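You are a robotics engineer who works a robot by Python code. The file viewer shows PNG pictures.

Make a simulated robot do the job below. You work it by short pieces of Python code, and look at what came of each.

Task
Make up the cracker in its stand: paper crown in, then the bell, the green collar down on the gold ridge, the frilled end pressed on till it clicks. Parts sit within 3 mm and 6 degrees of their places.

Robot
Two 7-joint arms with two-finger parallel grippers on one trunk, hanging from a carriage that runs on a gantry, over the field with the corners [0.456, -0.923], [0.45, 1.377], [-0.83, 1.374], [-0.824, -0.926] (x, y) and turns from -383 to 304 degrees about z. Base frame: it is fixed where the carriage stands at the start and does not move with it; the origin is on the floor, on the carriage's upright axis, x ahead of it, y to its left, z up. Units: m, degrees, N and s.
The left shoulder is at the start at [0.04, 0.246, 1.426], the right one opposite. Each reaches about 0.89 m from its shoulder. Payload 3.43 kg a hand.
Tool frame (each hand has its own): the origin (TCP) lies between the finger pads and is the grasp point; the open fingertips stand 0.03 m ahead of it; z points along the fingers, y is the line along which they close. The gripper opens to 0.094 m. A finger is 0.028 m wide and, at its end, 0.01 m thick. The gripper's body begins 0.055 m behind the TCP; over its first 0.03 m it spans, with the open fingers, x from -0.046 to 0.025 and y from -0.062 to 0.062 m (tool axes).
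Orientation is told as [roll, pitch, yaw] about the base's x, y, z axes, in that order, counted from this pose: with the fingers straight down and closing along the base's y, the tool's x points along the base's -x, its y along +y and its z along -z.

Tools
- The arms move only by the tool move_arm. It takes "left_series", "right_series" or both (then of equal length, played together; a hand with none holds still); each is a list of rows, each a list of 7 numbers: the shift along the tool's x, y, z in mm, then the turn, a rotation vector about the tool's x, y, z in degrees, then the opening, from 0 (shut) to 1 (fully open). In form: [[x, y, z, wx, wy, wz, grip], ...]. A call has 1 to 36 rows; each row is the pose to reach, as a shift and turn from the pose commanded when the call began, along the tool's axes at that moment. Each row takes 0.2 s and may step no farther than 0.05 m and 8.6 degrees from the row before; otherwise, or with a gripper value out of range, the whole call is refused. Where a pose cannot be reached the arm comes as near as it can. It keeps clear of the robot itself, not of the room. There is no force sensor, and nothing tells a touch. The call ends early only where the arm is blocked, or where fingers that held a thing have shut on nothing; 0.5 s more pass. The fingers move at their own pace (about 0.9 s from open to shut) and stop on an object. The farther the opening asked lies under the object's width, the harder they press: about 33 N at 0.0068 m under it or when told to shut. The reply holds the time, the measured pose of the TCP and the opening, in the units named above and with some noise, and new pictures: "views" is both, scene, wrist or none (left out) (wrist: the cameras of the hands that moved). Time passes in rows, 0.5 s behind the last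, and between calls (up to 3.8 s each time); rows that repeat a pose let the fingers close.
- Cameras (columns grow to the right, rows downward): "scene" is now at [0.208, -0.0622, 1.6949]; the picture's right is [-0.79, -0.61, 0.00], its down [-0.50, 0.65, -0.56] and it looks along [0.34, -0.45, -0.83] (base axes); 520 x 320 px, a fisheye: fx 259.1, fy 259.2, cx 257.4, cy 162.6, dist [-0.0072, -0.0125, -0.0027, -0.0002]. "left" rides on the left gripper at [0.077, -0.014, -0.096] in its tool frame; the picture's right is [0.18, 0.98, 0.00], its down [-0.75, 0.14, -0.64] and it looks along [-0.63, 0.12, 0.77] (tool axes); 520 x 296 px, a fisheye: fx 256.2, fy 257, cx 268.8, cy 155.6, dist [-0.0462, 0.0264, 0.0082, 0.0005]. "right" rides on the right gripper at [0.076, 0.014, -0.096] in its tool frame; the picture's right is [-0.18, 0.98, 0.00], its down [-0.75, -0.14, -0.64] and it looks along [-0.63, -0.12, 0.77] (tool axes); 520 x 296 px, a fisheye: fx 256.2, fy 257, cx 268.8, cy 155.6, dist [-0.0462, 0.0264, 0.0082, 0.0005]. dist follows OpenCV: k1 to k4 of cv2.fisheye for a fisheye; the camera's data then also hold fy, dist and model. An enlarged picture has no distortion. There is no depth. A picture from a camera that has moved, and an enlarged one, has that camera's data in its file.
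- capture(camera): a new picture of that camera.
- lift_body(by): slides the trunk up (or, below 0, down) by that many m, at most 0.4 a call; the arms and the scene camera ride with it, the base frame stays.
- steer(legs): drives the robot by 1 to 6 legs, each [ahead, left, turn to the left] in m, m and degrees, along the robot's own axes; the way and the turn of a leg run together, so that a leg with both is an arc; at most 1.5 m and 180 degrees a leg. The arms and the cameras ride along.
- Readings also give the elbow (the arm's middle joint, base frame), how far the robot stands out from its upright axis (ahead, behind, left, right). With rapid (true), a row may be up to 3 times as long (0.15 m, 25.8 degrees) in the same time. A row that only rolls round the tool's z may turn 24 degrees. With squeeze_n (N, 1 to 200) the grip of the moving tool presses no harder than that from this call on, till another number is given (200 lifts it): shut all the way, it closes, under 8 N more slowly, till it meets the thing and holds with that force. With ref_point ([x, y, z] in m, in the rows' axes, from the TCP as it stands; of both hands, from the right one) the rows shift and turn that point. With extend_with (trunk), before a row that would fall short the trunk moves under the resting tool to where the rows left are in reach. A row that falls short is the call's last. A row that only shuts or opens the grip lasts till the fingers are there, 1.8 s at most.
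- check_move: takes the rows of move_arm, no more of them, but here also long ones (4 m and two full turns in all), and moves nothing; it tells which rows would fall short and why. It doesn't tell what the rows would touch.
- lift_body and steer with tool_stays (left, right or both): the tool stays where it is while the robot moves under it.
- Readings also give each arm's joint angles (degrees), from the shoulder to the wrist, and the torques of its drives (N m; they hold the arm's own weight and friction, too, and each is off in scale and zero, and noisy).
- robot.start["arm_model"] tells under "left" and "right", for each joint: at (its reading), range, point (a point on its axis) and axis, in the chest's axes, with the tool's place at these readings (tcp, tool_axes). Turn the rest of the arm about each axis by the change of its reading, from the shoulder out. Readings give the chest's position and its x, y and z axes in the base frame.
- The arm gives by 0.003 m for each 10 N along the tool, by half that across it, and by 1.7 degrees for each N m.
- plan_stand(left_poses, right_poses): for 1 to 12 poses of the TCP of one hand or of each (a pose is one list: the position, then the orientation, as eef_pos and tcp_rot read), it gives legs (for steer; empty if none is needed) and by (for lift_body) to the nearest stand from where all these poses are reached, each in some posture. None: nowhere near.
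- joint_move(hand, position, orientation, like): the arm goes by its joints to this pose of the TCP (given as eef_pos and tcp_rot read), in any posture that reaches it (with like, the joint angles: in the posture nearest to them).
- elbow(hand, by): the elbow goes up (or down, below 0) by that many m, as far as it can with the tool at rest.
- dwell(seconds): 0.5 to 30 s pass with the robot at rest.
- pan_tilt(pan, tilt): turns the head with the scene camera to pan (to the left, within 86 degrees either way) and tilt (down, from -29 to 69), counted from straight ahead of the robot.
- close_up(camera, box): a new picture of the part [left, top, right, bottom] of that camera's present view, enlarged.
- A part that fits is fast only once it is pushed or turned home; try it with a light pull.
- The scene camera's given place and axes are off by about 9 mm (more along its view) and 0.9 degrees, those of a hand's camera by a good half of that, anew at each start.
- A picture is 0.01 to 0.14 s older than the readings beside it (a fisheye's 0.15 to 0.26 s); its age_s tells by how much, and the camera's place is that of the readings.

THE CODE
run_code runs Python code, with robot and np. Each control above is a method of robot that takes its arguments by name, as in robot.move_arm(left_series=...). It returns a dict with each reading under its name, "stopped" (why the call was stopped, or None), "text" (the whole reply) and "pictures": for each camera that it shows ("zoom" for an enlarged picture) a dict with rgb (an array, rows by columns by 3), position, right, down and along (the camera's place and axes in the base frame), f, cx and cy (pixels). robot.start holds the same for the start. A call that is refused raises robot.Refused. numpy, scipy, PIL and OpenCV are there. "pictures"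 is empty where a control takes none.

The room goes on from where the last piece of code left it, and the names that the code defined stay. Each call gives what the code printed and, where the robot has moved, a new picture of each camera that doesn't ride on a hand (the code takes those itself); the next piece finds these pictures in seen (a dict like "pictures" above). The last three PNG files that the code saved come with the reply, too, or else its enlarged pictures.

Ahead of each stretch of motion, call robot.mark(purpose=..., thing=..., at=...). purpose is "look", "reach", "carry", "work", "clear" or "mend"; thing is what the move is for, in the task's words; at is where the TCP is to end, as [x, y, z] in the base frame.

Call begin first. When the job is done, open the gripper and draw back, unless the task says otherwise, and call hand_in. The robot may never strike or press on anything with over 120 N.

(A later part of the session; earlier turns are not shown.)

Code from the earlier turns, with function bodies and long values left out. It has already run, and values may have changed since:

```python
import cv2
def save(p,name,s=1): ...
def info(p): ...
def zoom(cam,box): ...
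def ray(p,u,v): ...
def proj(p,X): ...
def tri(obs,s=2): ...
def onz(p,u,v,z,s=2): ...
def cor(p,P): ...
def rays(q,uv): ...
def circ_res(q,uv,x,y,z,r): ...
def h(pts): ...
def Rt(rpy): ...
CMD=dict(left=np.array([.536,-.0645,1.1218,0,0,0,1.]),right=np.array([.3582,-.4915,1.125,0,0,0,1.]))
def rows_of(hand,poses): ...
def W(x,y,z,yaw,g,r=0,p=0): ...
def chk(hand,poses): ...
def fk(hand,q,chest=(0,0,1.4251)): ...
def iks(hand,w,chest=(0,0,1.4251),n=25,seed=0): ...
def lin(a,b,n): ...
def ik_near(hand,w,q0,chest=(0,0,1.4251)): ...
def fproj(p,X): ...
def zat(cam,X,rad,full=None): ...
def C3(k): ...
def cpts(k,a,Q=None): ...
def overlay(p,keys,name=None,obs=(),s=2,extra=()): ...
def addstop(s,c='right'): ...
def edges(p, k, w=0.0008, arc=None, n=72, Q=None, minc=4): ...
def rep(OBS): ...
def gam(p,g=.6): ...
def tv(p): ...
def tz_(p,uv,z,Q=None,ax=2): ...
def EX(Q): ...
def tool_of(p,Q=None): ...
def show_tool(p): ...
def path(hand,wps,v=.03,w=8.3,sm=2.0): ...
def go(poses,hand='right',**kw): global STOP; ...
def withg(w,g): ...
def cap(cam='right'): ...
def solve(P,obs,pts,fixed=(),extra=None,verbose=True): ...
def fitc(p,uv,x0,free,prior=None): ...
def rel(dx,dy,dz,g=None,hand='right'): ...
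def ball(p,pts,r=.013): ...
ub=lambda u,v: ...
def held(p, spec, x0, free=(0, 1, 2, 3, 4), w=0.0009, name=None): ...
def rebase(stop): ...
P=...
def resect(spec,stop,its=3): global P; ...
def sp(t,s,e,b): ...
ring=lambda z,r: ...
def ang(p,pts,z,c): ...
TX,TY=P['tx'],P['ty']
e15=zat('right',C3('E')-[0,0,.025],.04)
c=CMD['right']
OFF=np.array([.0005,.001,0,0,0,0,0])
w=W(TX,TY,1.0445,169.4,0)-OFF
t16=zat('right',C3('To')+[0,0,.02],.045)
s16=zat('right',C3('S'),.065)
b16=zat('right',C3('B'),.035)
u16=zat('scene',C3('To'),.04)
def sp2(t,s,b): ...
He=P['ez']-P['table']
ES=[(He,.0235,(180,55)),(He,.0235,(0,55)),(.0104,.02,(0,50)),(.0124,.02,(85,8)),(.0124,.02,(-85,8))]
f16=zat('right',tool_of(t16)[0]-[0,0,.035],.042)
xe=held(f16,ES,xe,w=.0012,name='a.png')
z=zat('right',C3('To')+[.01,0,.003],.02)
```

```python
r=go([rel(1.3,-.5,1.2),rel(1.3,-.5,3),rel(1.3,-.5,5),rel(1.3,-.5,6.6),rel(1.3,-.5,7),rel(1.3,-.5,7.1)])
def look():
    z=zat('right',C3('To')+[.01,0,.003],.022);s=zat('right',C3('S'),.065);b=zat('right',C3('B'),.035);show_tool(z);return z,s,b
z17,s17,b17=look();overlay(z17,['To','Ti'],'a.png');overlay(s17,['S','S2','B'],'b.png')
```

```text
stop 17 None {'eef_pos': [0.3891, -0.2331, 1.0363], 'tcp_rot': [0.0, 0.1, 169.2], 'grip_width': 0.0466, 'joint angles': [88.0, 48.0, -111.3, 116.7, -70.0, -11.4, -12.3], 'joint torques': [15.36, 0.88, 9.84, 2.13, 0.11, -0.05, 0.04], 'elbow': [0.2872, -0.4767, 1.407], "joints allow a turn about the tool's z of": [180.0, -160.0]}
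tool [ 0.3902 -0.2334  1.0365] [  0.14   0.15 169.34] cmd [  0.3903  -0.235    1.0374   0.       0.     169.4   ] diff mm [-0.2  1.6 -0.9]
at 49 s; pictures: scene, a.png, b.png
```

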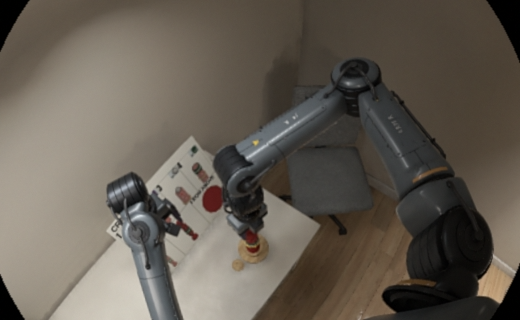

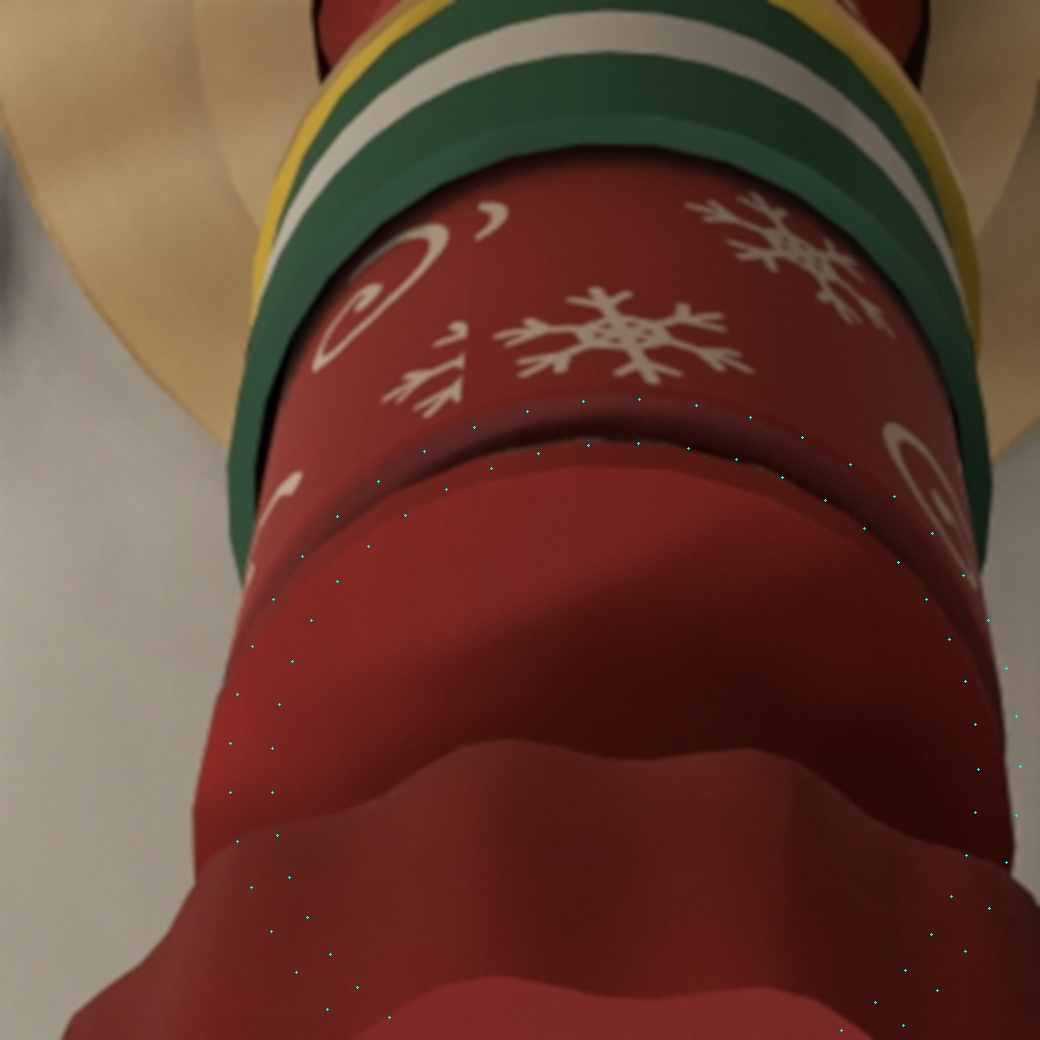

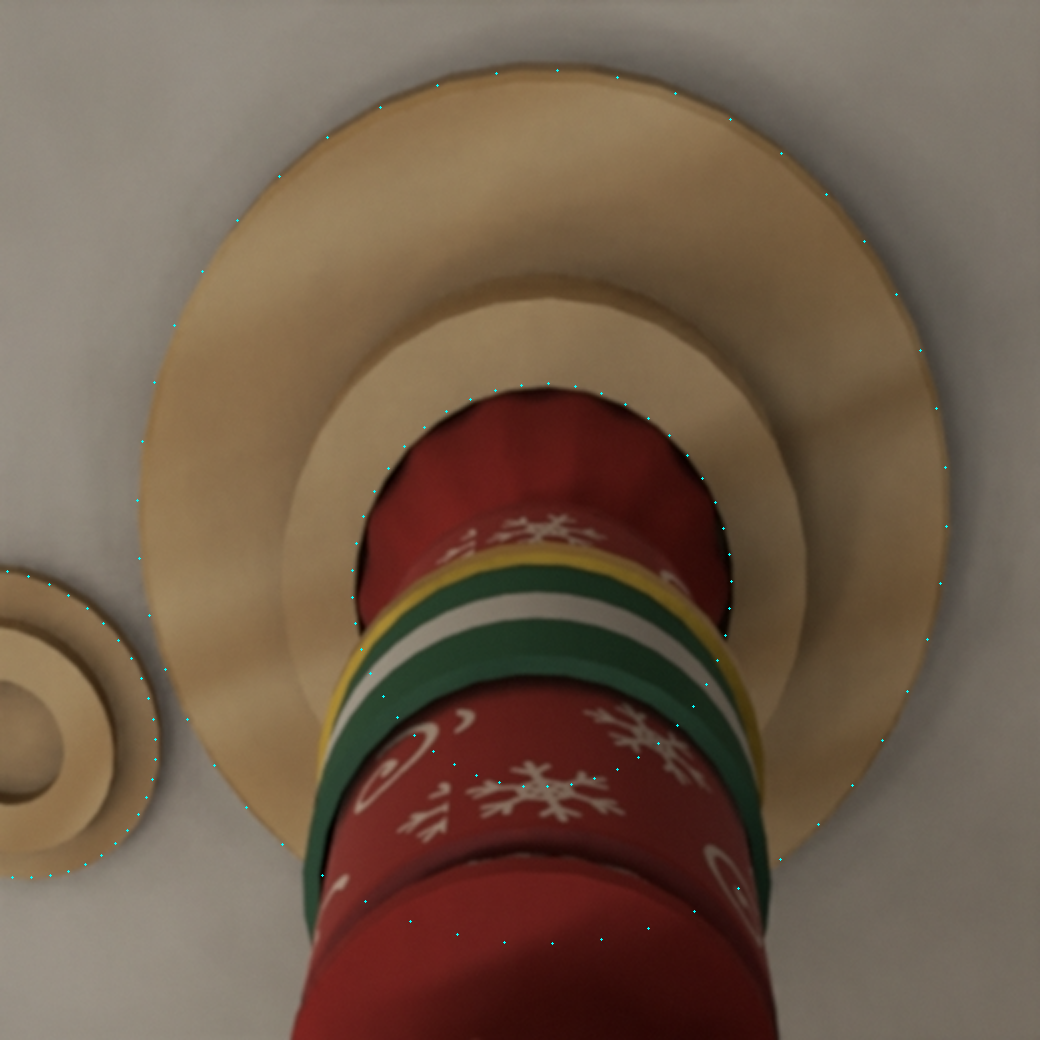

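```python
robot.mark(purpose='work',thing='frilled end',at=[TX,TY,1.03])
C17=CMD['right'].copy()
r=go([rel(0,0,z) for z in (1.5,4,6.5,9,11.5,13.5,14.5,14.5)])
z18,s18,b18=look();overlay(z18,['To','Ti'],'a.png');overlay(s18,['S','S2','B'],'b.png')
f18=zat('right',tool_of(z18)[0]-[0,0,.035],.042)
held(f18,ES[:2],xe,w=.0014,name='c.png',free=(0,1,2));held(f16,ES[:2],xe,w=.0014,free=(0,1,2))
```

```text
stop 18 None {'eef_pos': [0.3902, -0.2323, 1.0294], 'tcp_rot': [0.1, -0.1, 169.4], 'grip_width': 0.0466, 'joint angles': [87.0, 47.5, -111.4, 115.6, -69.5, -11.7, -13.0], 'joint torques': [10.71, 0.46, 5.04, 0.0, 0.82, -0.87, 0.07], 'elbow': [0.2891, -0.4761, 1.4011], "joints allow a turn about the tool's z of": [190.0, -160.0]}
tool [ 0.3924 -0.2359  1.0293] [  0.2   -0.17 169.38] cmd [  0.3903  -0.235    1.0229   0.       0.     169.4   ] diff mm [ 2.1 -0.9  6.4]
held mm [ 0.38 -0.16 74.21] tilt [-0.02  0.43] res 4.31 [72, 71]
held mm [ 0.36 -0.21 74.31] tilt [-0.02  0.43] res 4.34 [72, 71]
at 51 s; pictures: scene, a.png, b.png, c.png
```

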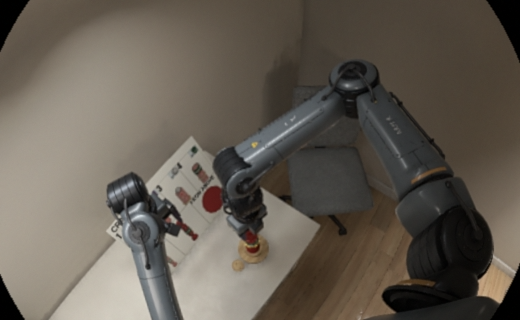

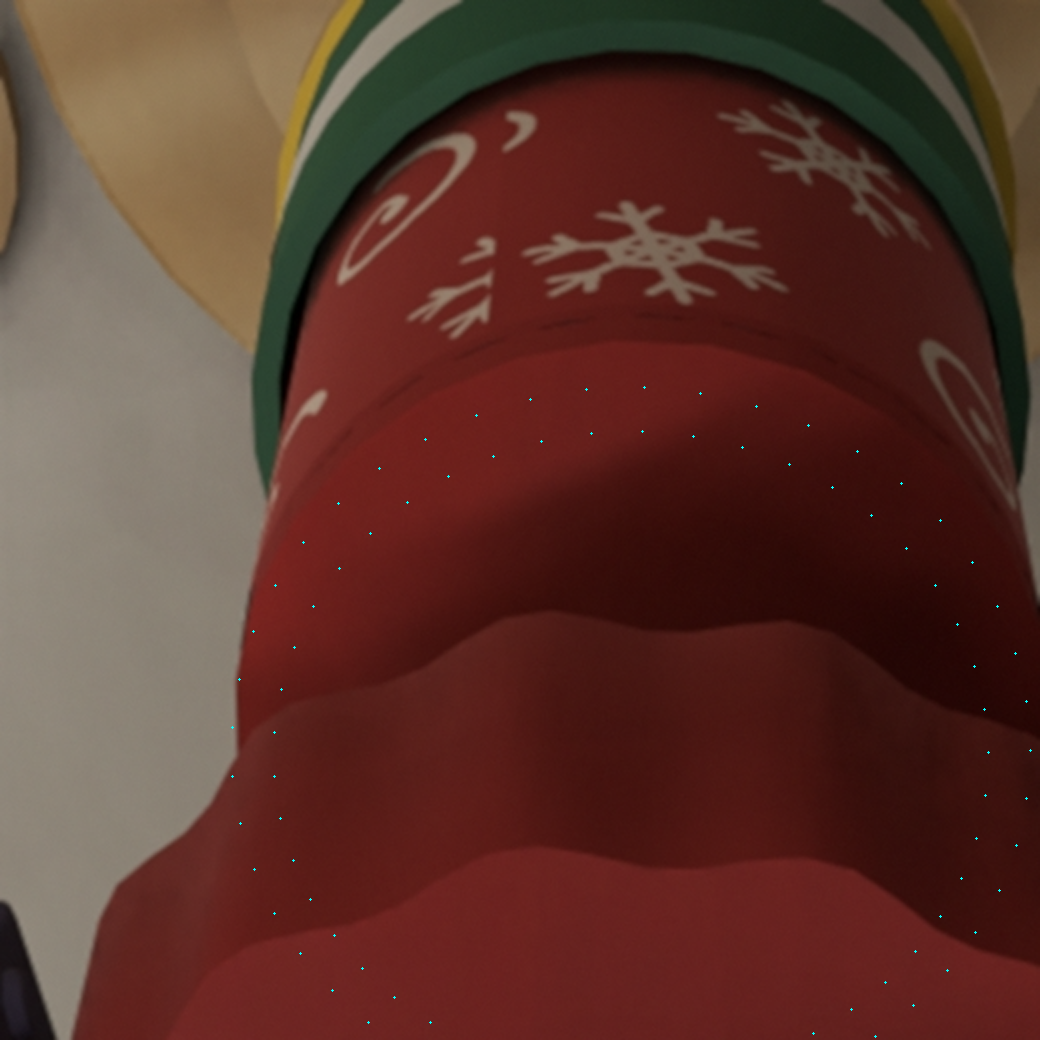

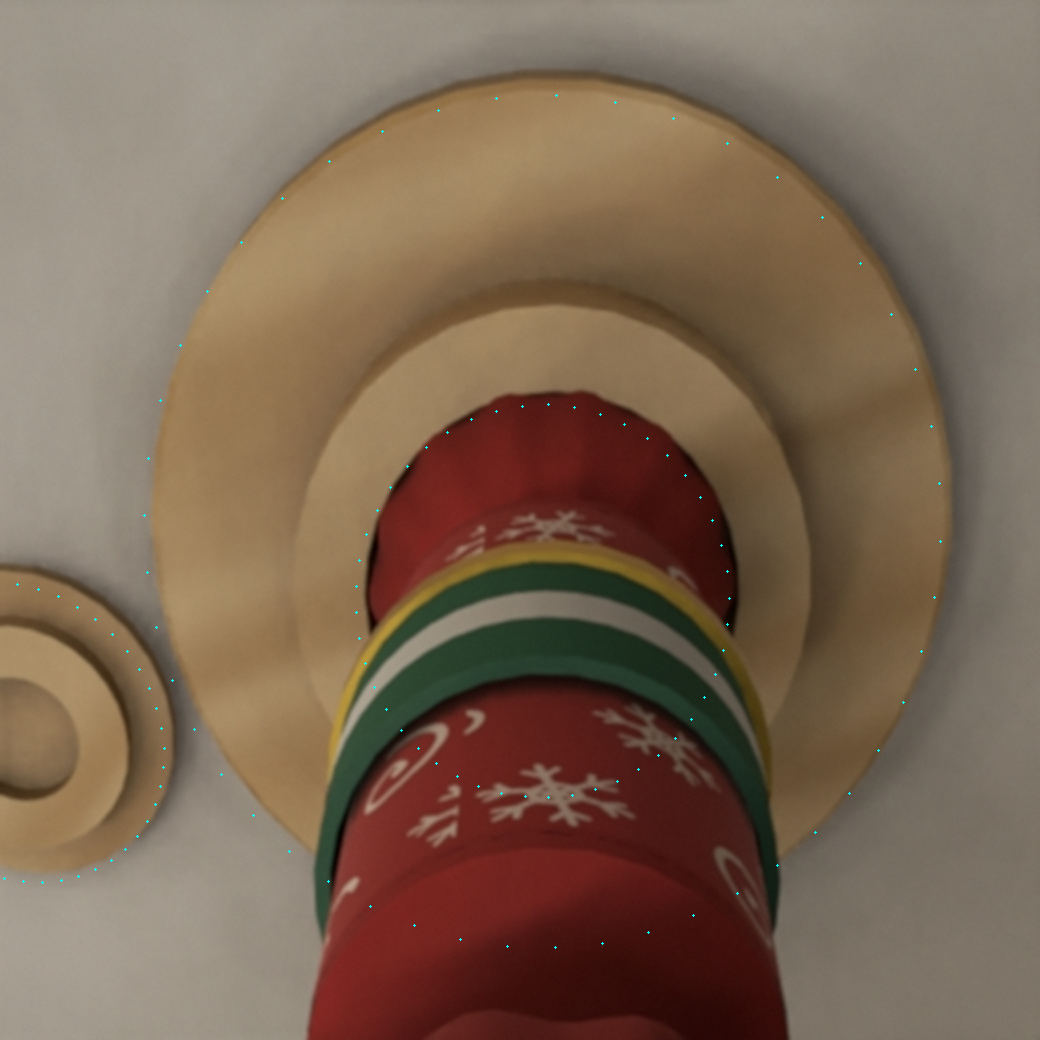

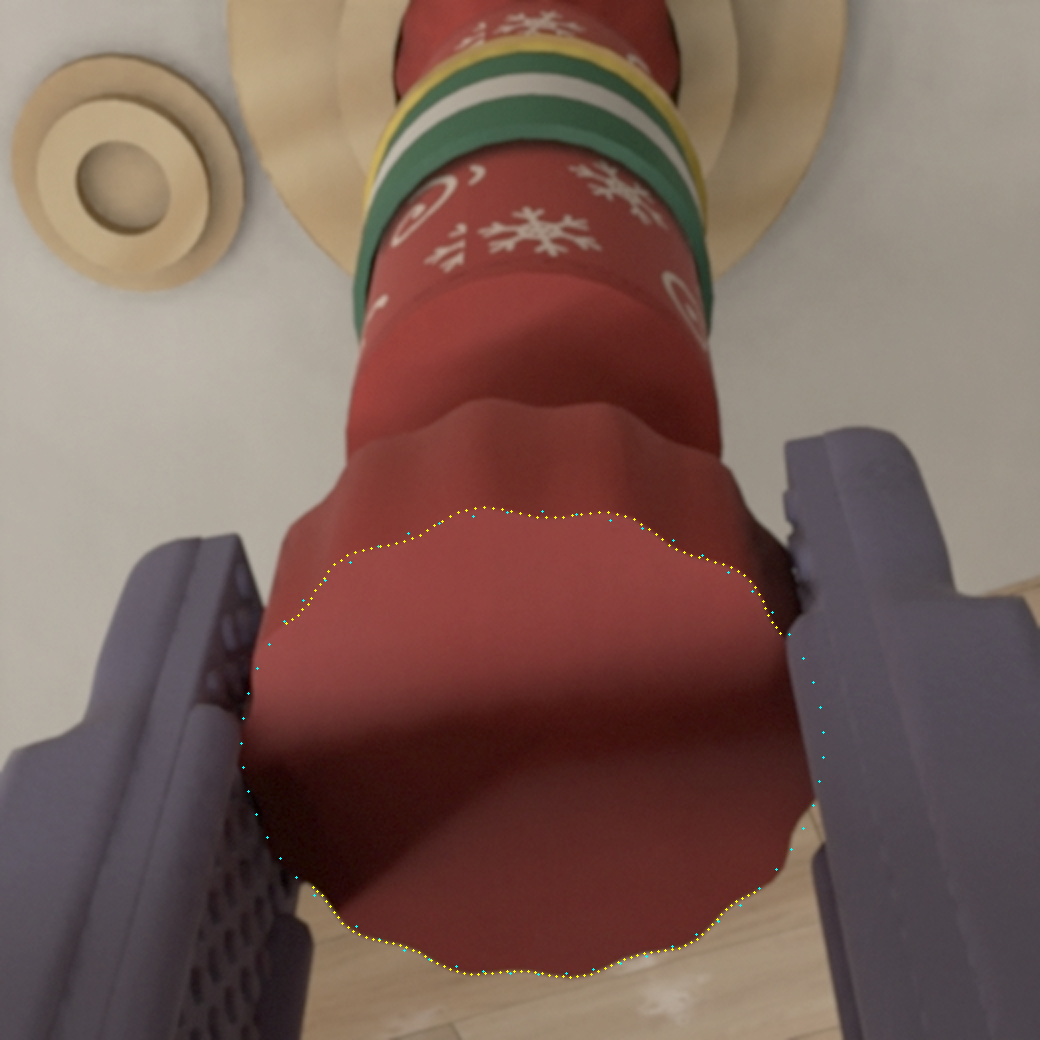

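```python
robot.mark(purpose='work',thing='frilled end',at=[TX,TY,1.032])
r=go([rel(-.2,.3,-z) for z in (3,6.5,9,10.2,10.3,10.3)])
z19,s19,b19=look();overlay(z19,['To'],'a.png');overlay(s19,['S','S2','B'],'b.png')
f19=zat('right',tool_of(z19)[0]-[0,0,.035],.042)
held(f19,ES[:2],xe,w=.0014,free=(0,1,2))
```

```text
stop 19 None {'eef_pos': [0.3905, -0.2325, 1.0334], 'tcp_rot': [0.0, 0.0, 169.3], 'grip_width': 0.0466, 'joint angles': [87.4, 47.8, -111.2, 116.0, -69.9, -11.6, -12.8], 'joint torques': [16.24, -0.22, 10.02, 1.59, 0.03, -0.06, 0.1], 'elbow': [0.2874, -0.4749, 1.4018], "joints allow a turn about the tool's z of": [180.0, -160.0]}
tool [ 0.3907 -0.2351  1.0334] [  0.24   0.02 169.27] cmd [  0.3901  -0.2352   1.0332   0.       0.     169.4   ] diff mm [0.6 0.1 0.2]
held mm [ 0.37 -0.17 74.22] tilt [-0.02  0.43] res 4.36 [72, 71]
at 52 s; pictures: scene, a.png, b.png
```

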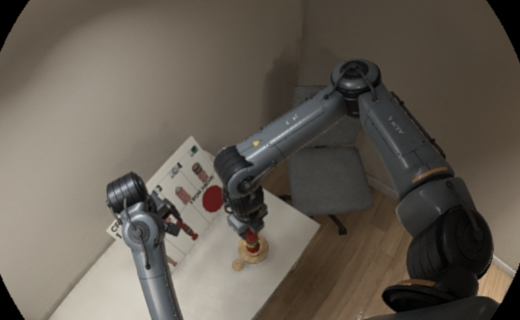

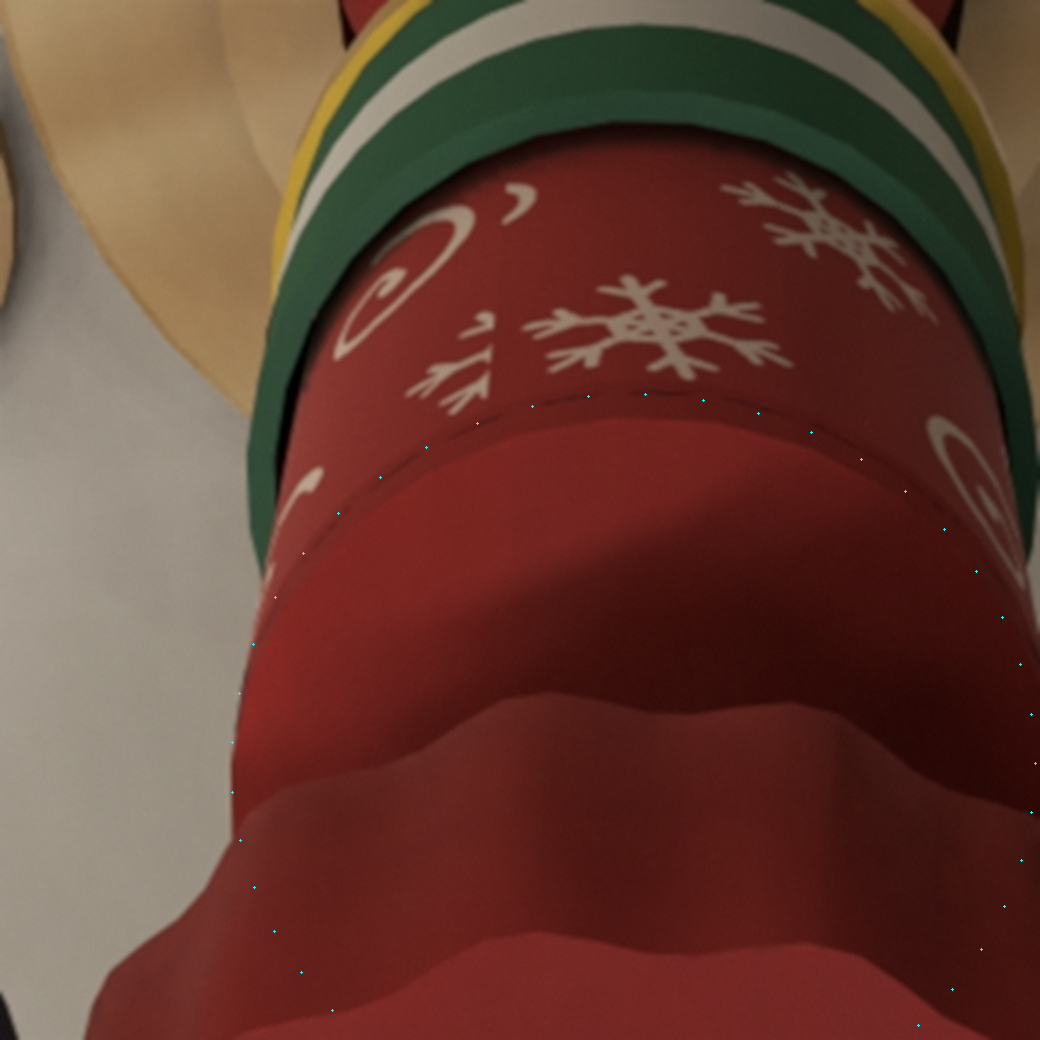

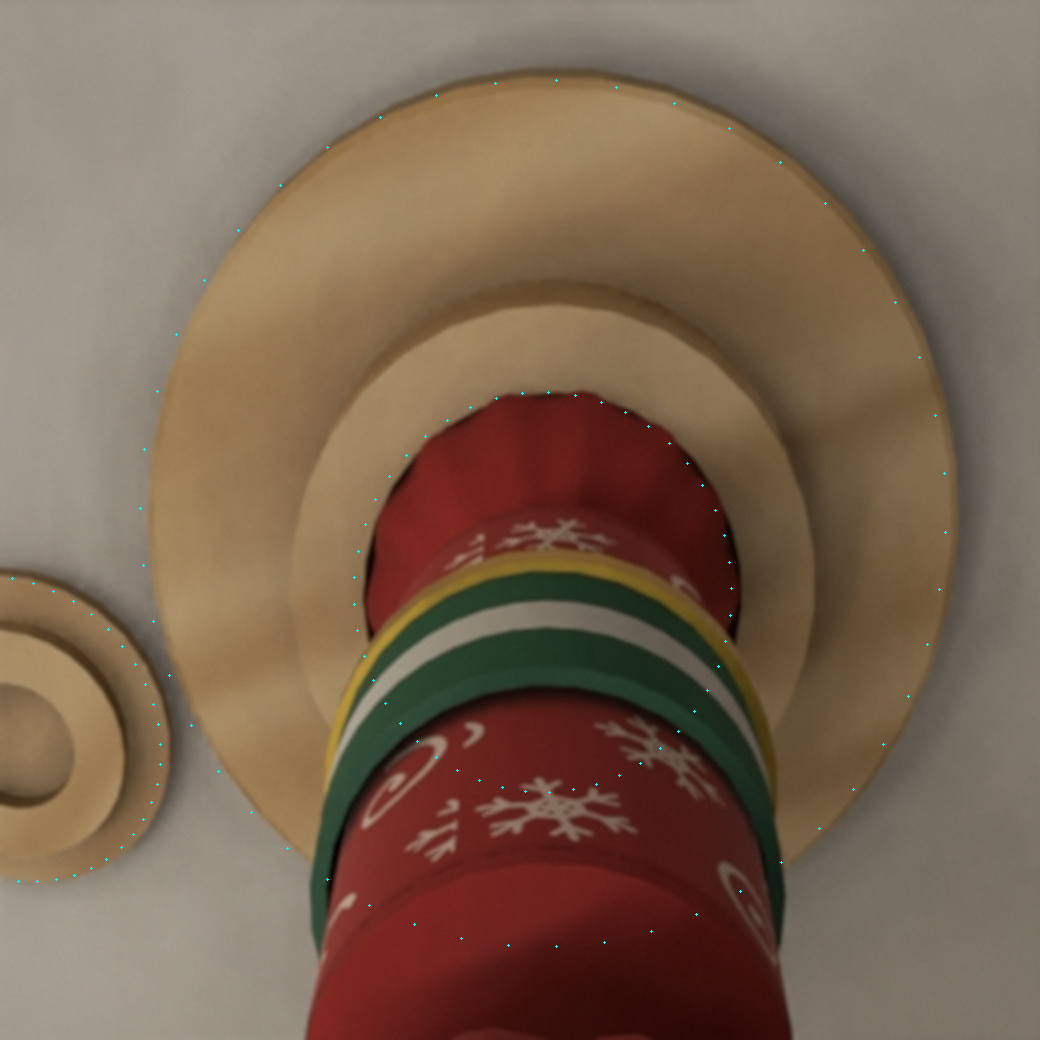

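```python
for st,s_,b_,ini in ((18,s18,b18,[-.0016,.002,.0016]),(19,s19,b19,[-.0018,0,0])):
    addstop(st)
    for k,v in enumerate(ini): P[f'v{st}_right{k}']=v
    resect([(s_,'S',(100,25),.002),(s_,'S',(-100,25),.002),(b_,'B',(180,100),.002),(s_,'S2',(70,20),.0015),(s_,'S2',(-70,20),.0015)],st)
def warp(p,f=1100,cx=420,cy=620,n=780):
    k=f/p['f'];return cv2.warpAffine(p['rgb'],np.array([[k,0,cx-k*p['cx']],[0,k,cy-k*p['cy']]]),(n,n),flags=cv2.INTER_CUBIC)
A,B=[cv2.cvtColor(warp(p,1700,420,900),cv2.COLOR_RGB2GRAY) for p in (s18,s19)]
save(np.dstack([A,B,B]),'a.png',1.3)
```

```text
r18 S n48 0.51 | r18 S n48 1.06 | r18 B n48 0.07 | r18 S2 n48 0.13 | r18 S2 n48 0.07
tube in tool [-2.21  0.42 64.89] tool [ 0.392  -0.2339  1.0306] [  0.31  -0.22 169.31]
r19 S n48 0.58 | r19 S n48 1.10 | r19 B n48 0.09 | r19 S2 n48 0.15 | r19 S2 n48 0.13
tube in tool [-1.76  0.18 67.83] tool [ 0.3913 -0.2341  1.0335] [  0.21  -0.02 169.27]
at 52 s; pictures: a.png
```

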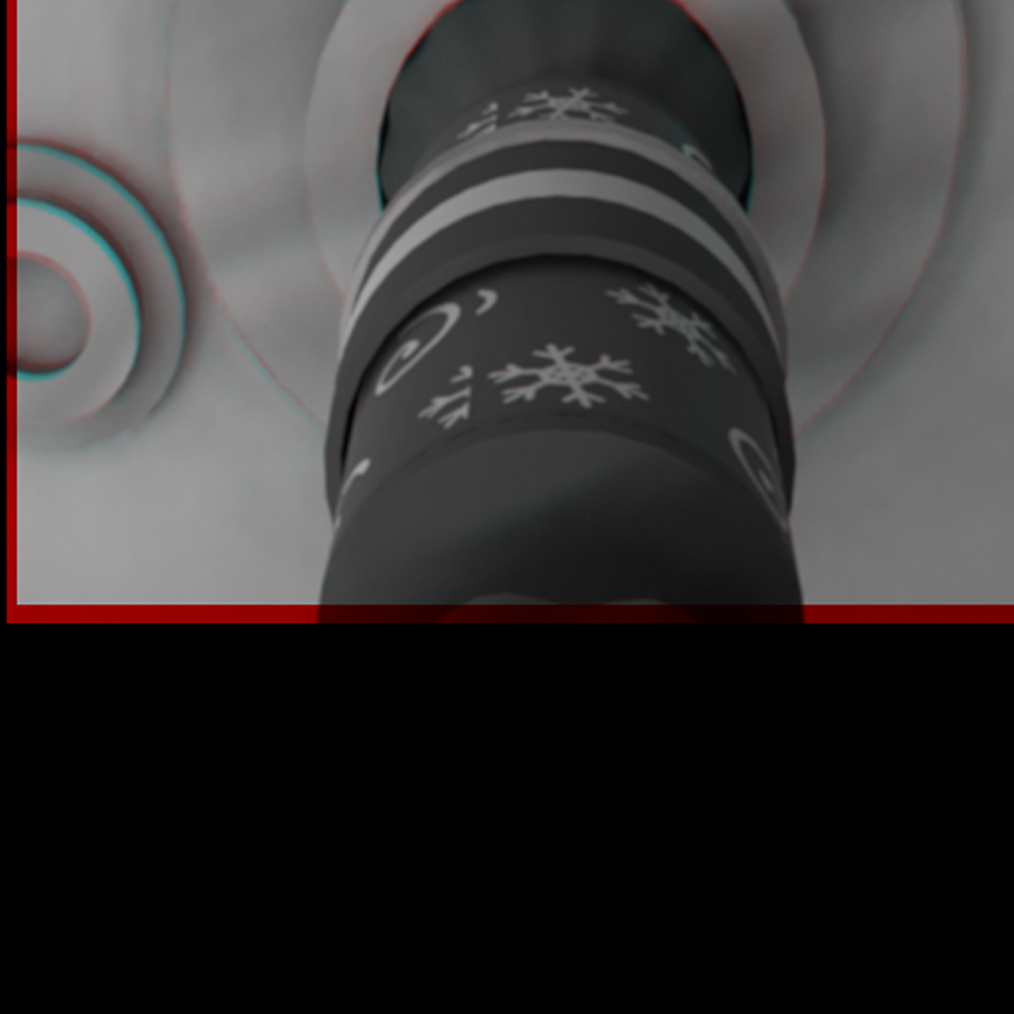

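```python
robot.mark(purpose='carry',thing='cracker',at=[TX,TY,1.03])
r=go([rel(-.7,.1,1.3),rel(-1.4,.2,3),rel(-1.4,.2,3.9)])
robot.mark(purpose='clear',thing='frilled end',at=[.37,-.37,1.11])
c=withg(CMD['right'],.8);CMD['right'][6]=.8
ps=path('right',[W(c[0],c[1],1.10,169.4,.9),W(.37,-.37,1.11,169.4,1)],v=[.024,.032])
r=go([c]+ps)
p=cap();save(p,'c.png',2)
zf=zat('right',[TX,TY,.94],.11);overlay(zf,['S','S2','To'],'a.png',extra=[cpts('To',np.linspace(0,6.28,48),dict(P,tz=P['tz']+He-.0104,tro=.0235))])
uf=zat('scene',[TX,TY,.92],.09);save(uf,'b.png',2)
```

```text
stop 20 None {'eef_pos': [0.3876, -0.2335, 1.0305], 'tcp_rot': [0.0, 0.2, 169.3], 'grip_width': 0.0466, 'joint angles': [86.9, 47.9, -111.3, 116.2, -69.4, -12.3, -12.9], 'joint torques': [14.64, 0.78, 9.22, 2.19, 0.03, 0.03, 0.08], 'elbow': [0.2879, -0.4779, 1.3992], "joints allow a turn about the tool's z of": [190.0, -160.0]}
stop 21 None {'eef_pos': [0.3701, -0.3682, 1.11], 'tcp_rot': [-0.2, -0.2, 169.3], 'grip_width': 0.0918, 'joint angles': [101.3, 72.5, -113.1, 121.8, -77.5, -3.4, -31.1], 'joint torques': [11.67, -1.85, 10.03, 0.52, 0.05, -0.08, 0.02], 'elbow': [0.1676, -0.5594, 1.4383], "joints allow a turn about the tool's z of": [200.0, -140.0]}
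at 56 s; pictures: scene, c.png, a.png, b.png
```

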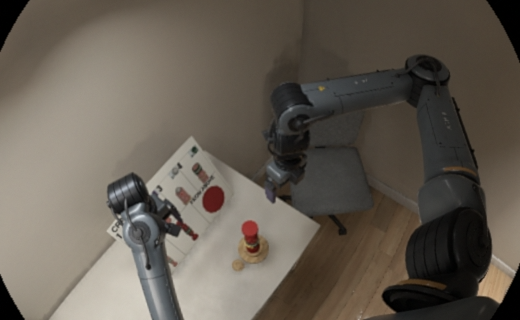

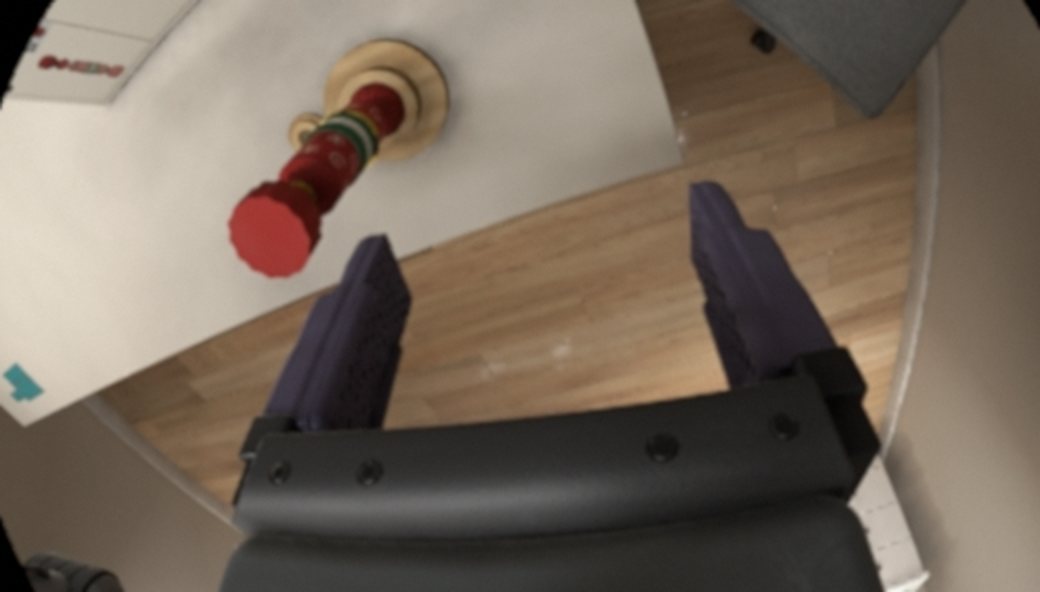

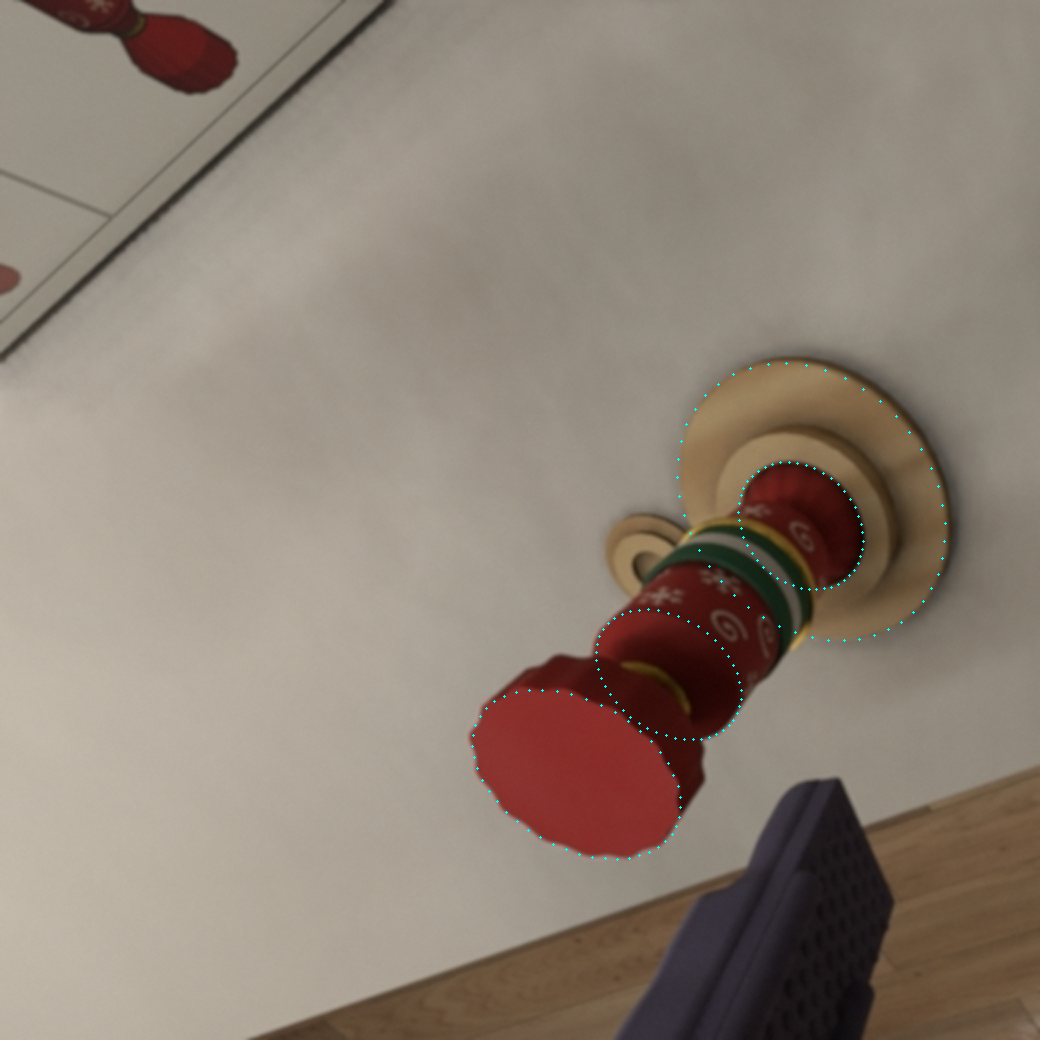

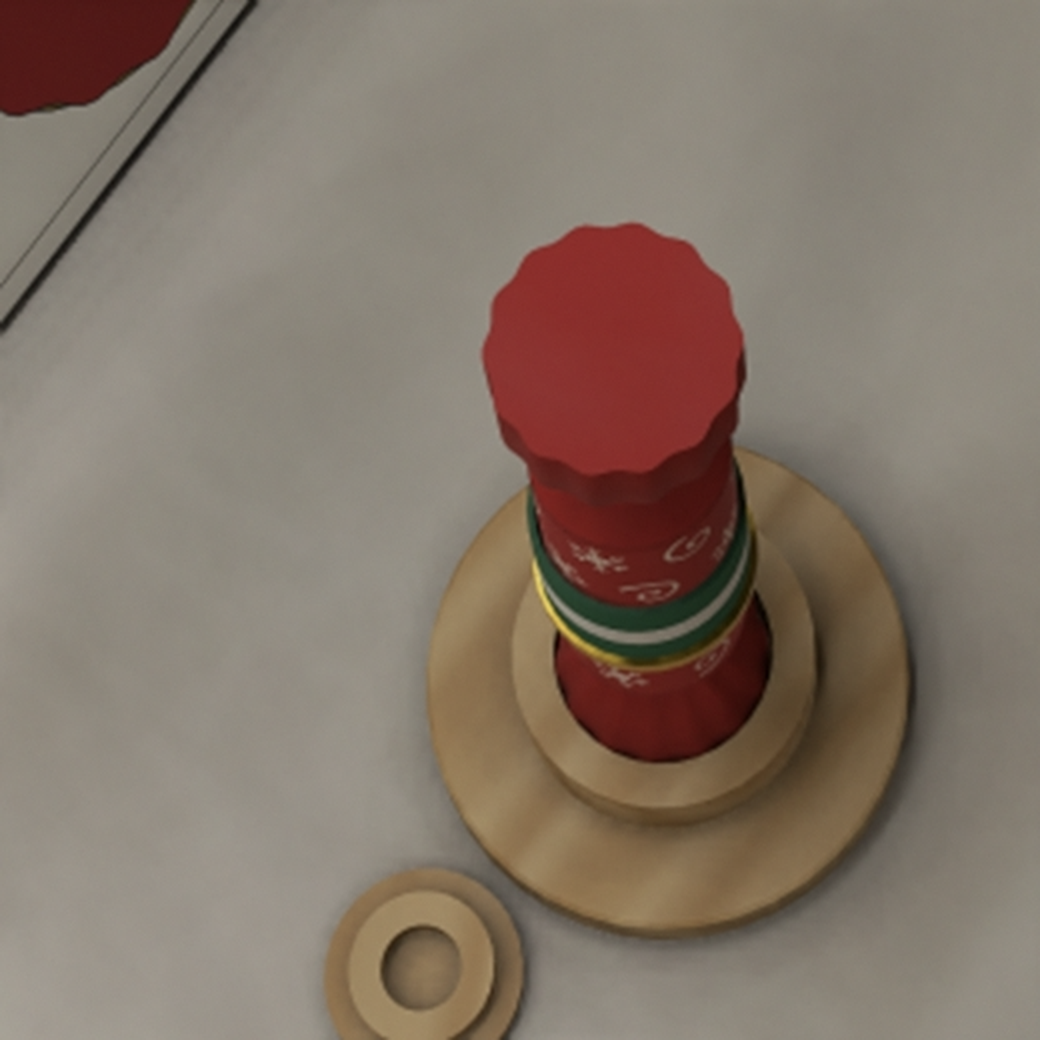

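Request:
hand_in()

```text
Handed in.
```

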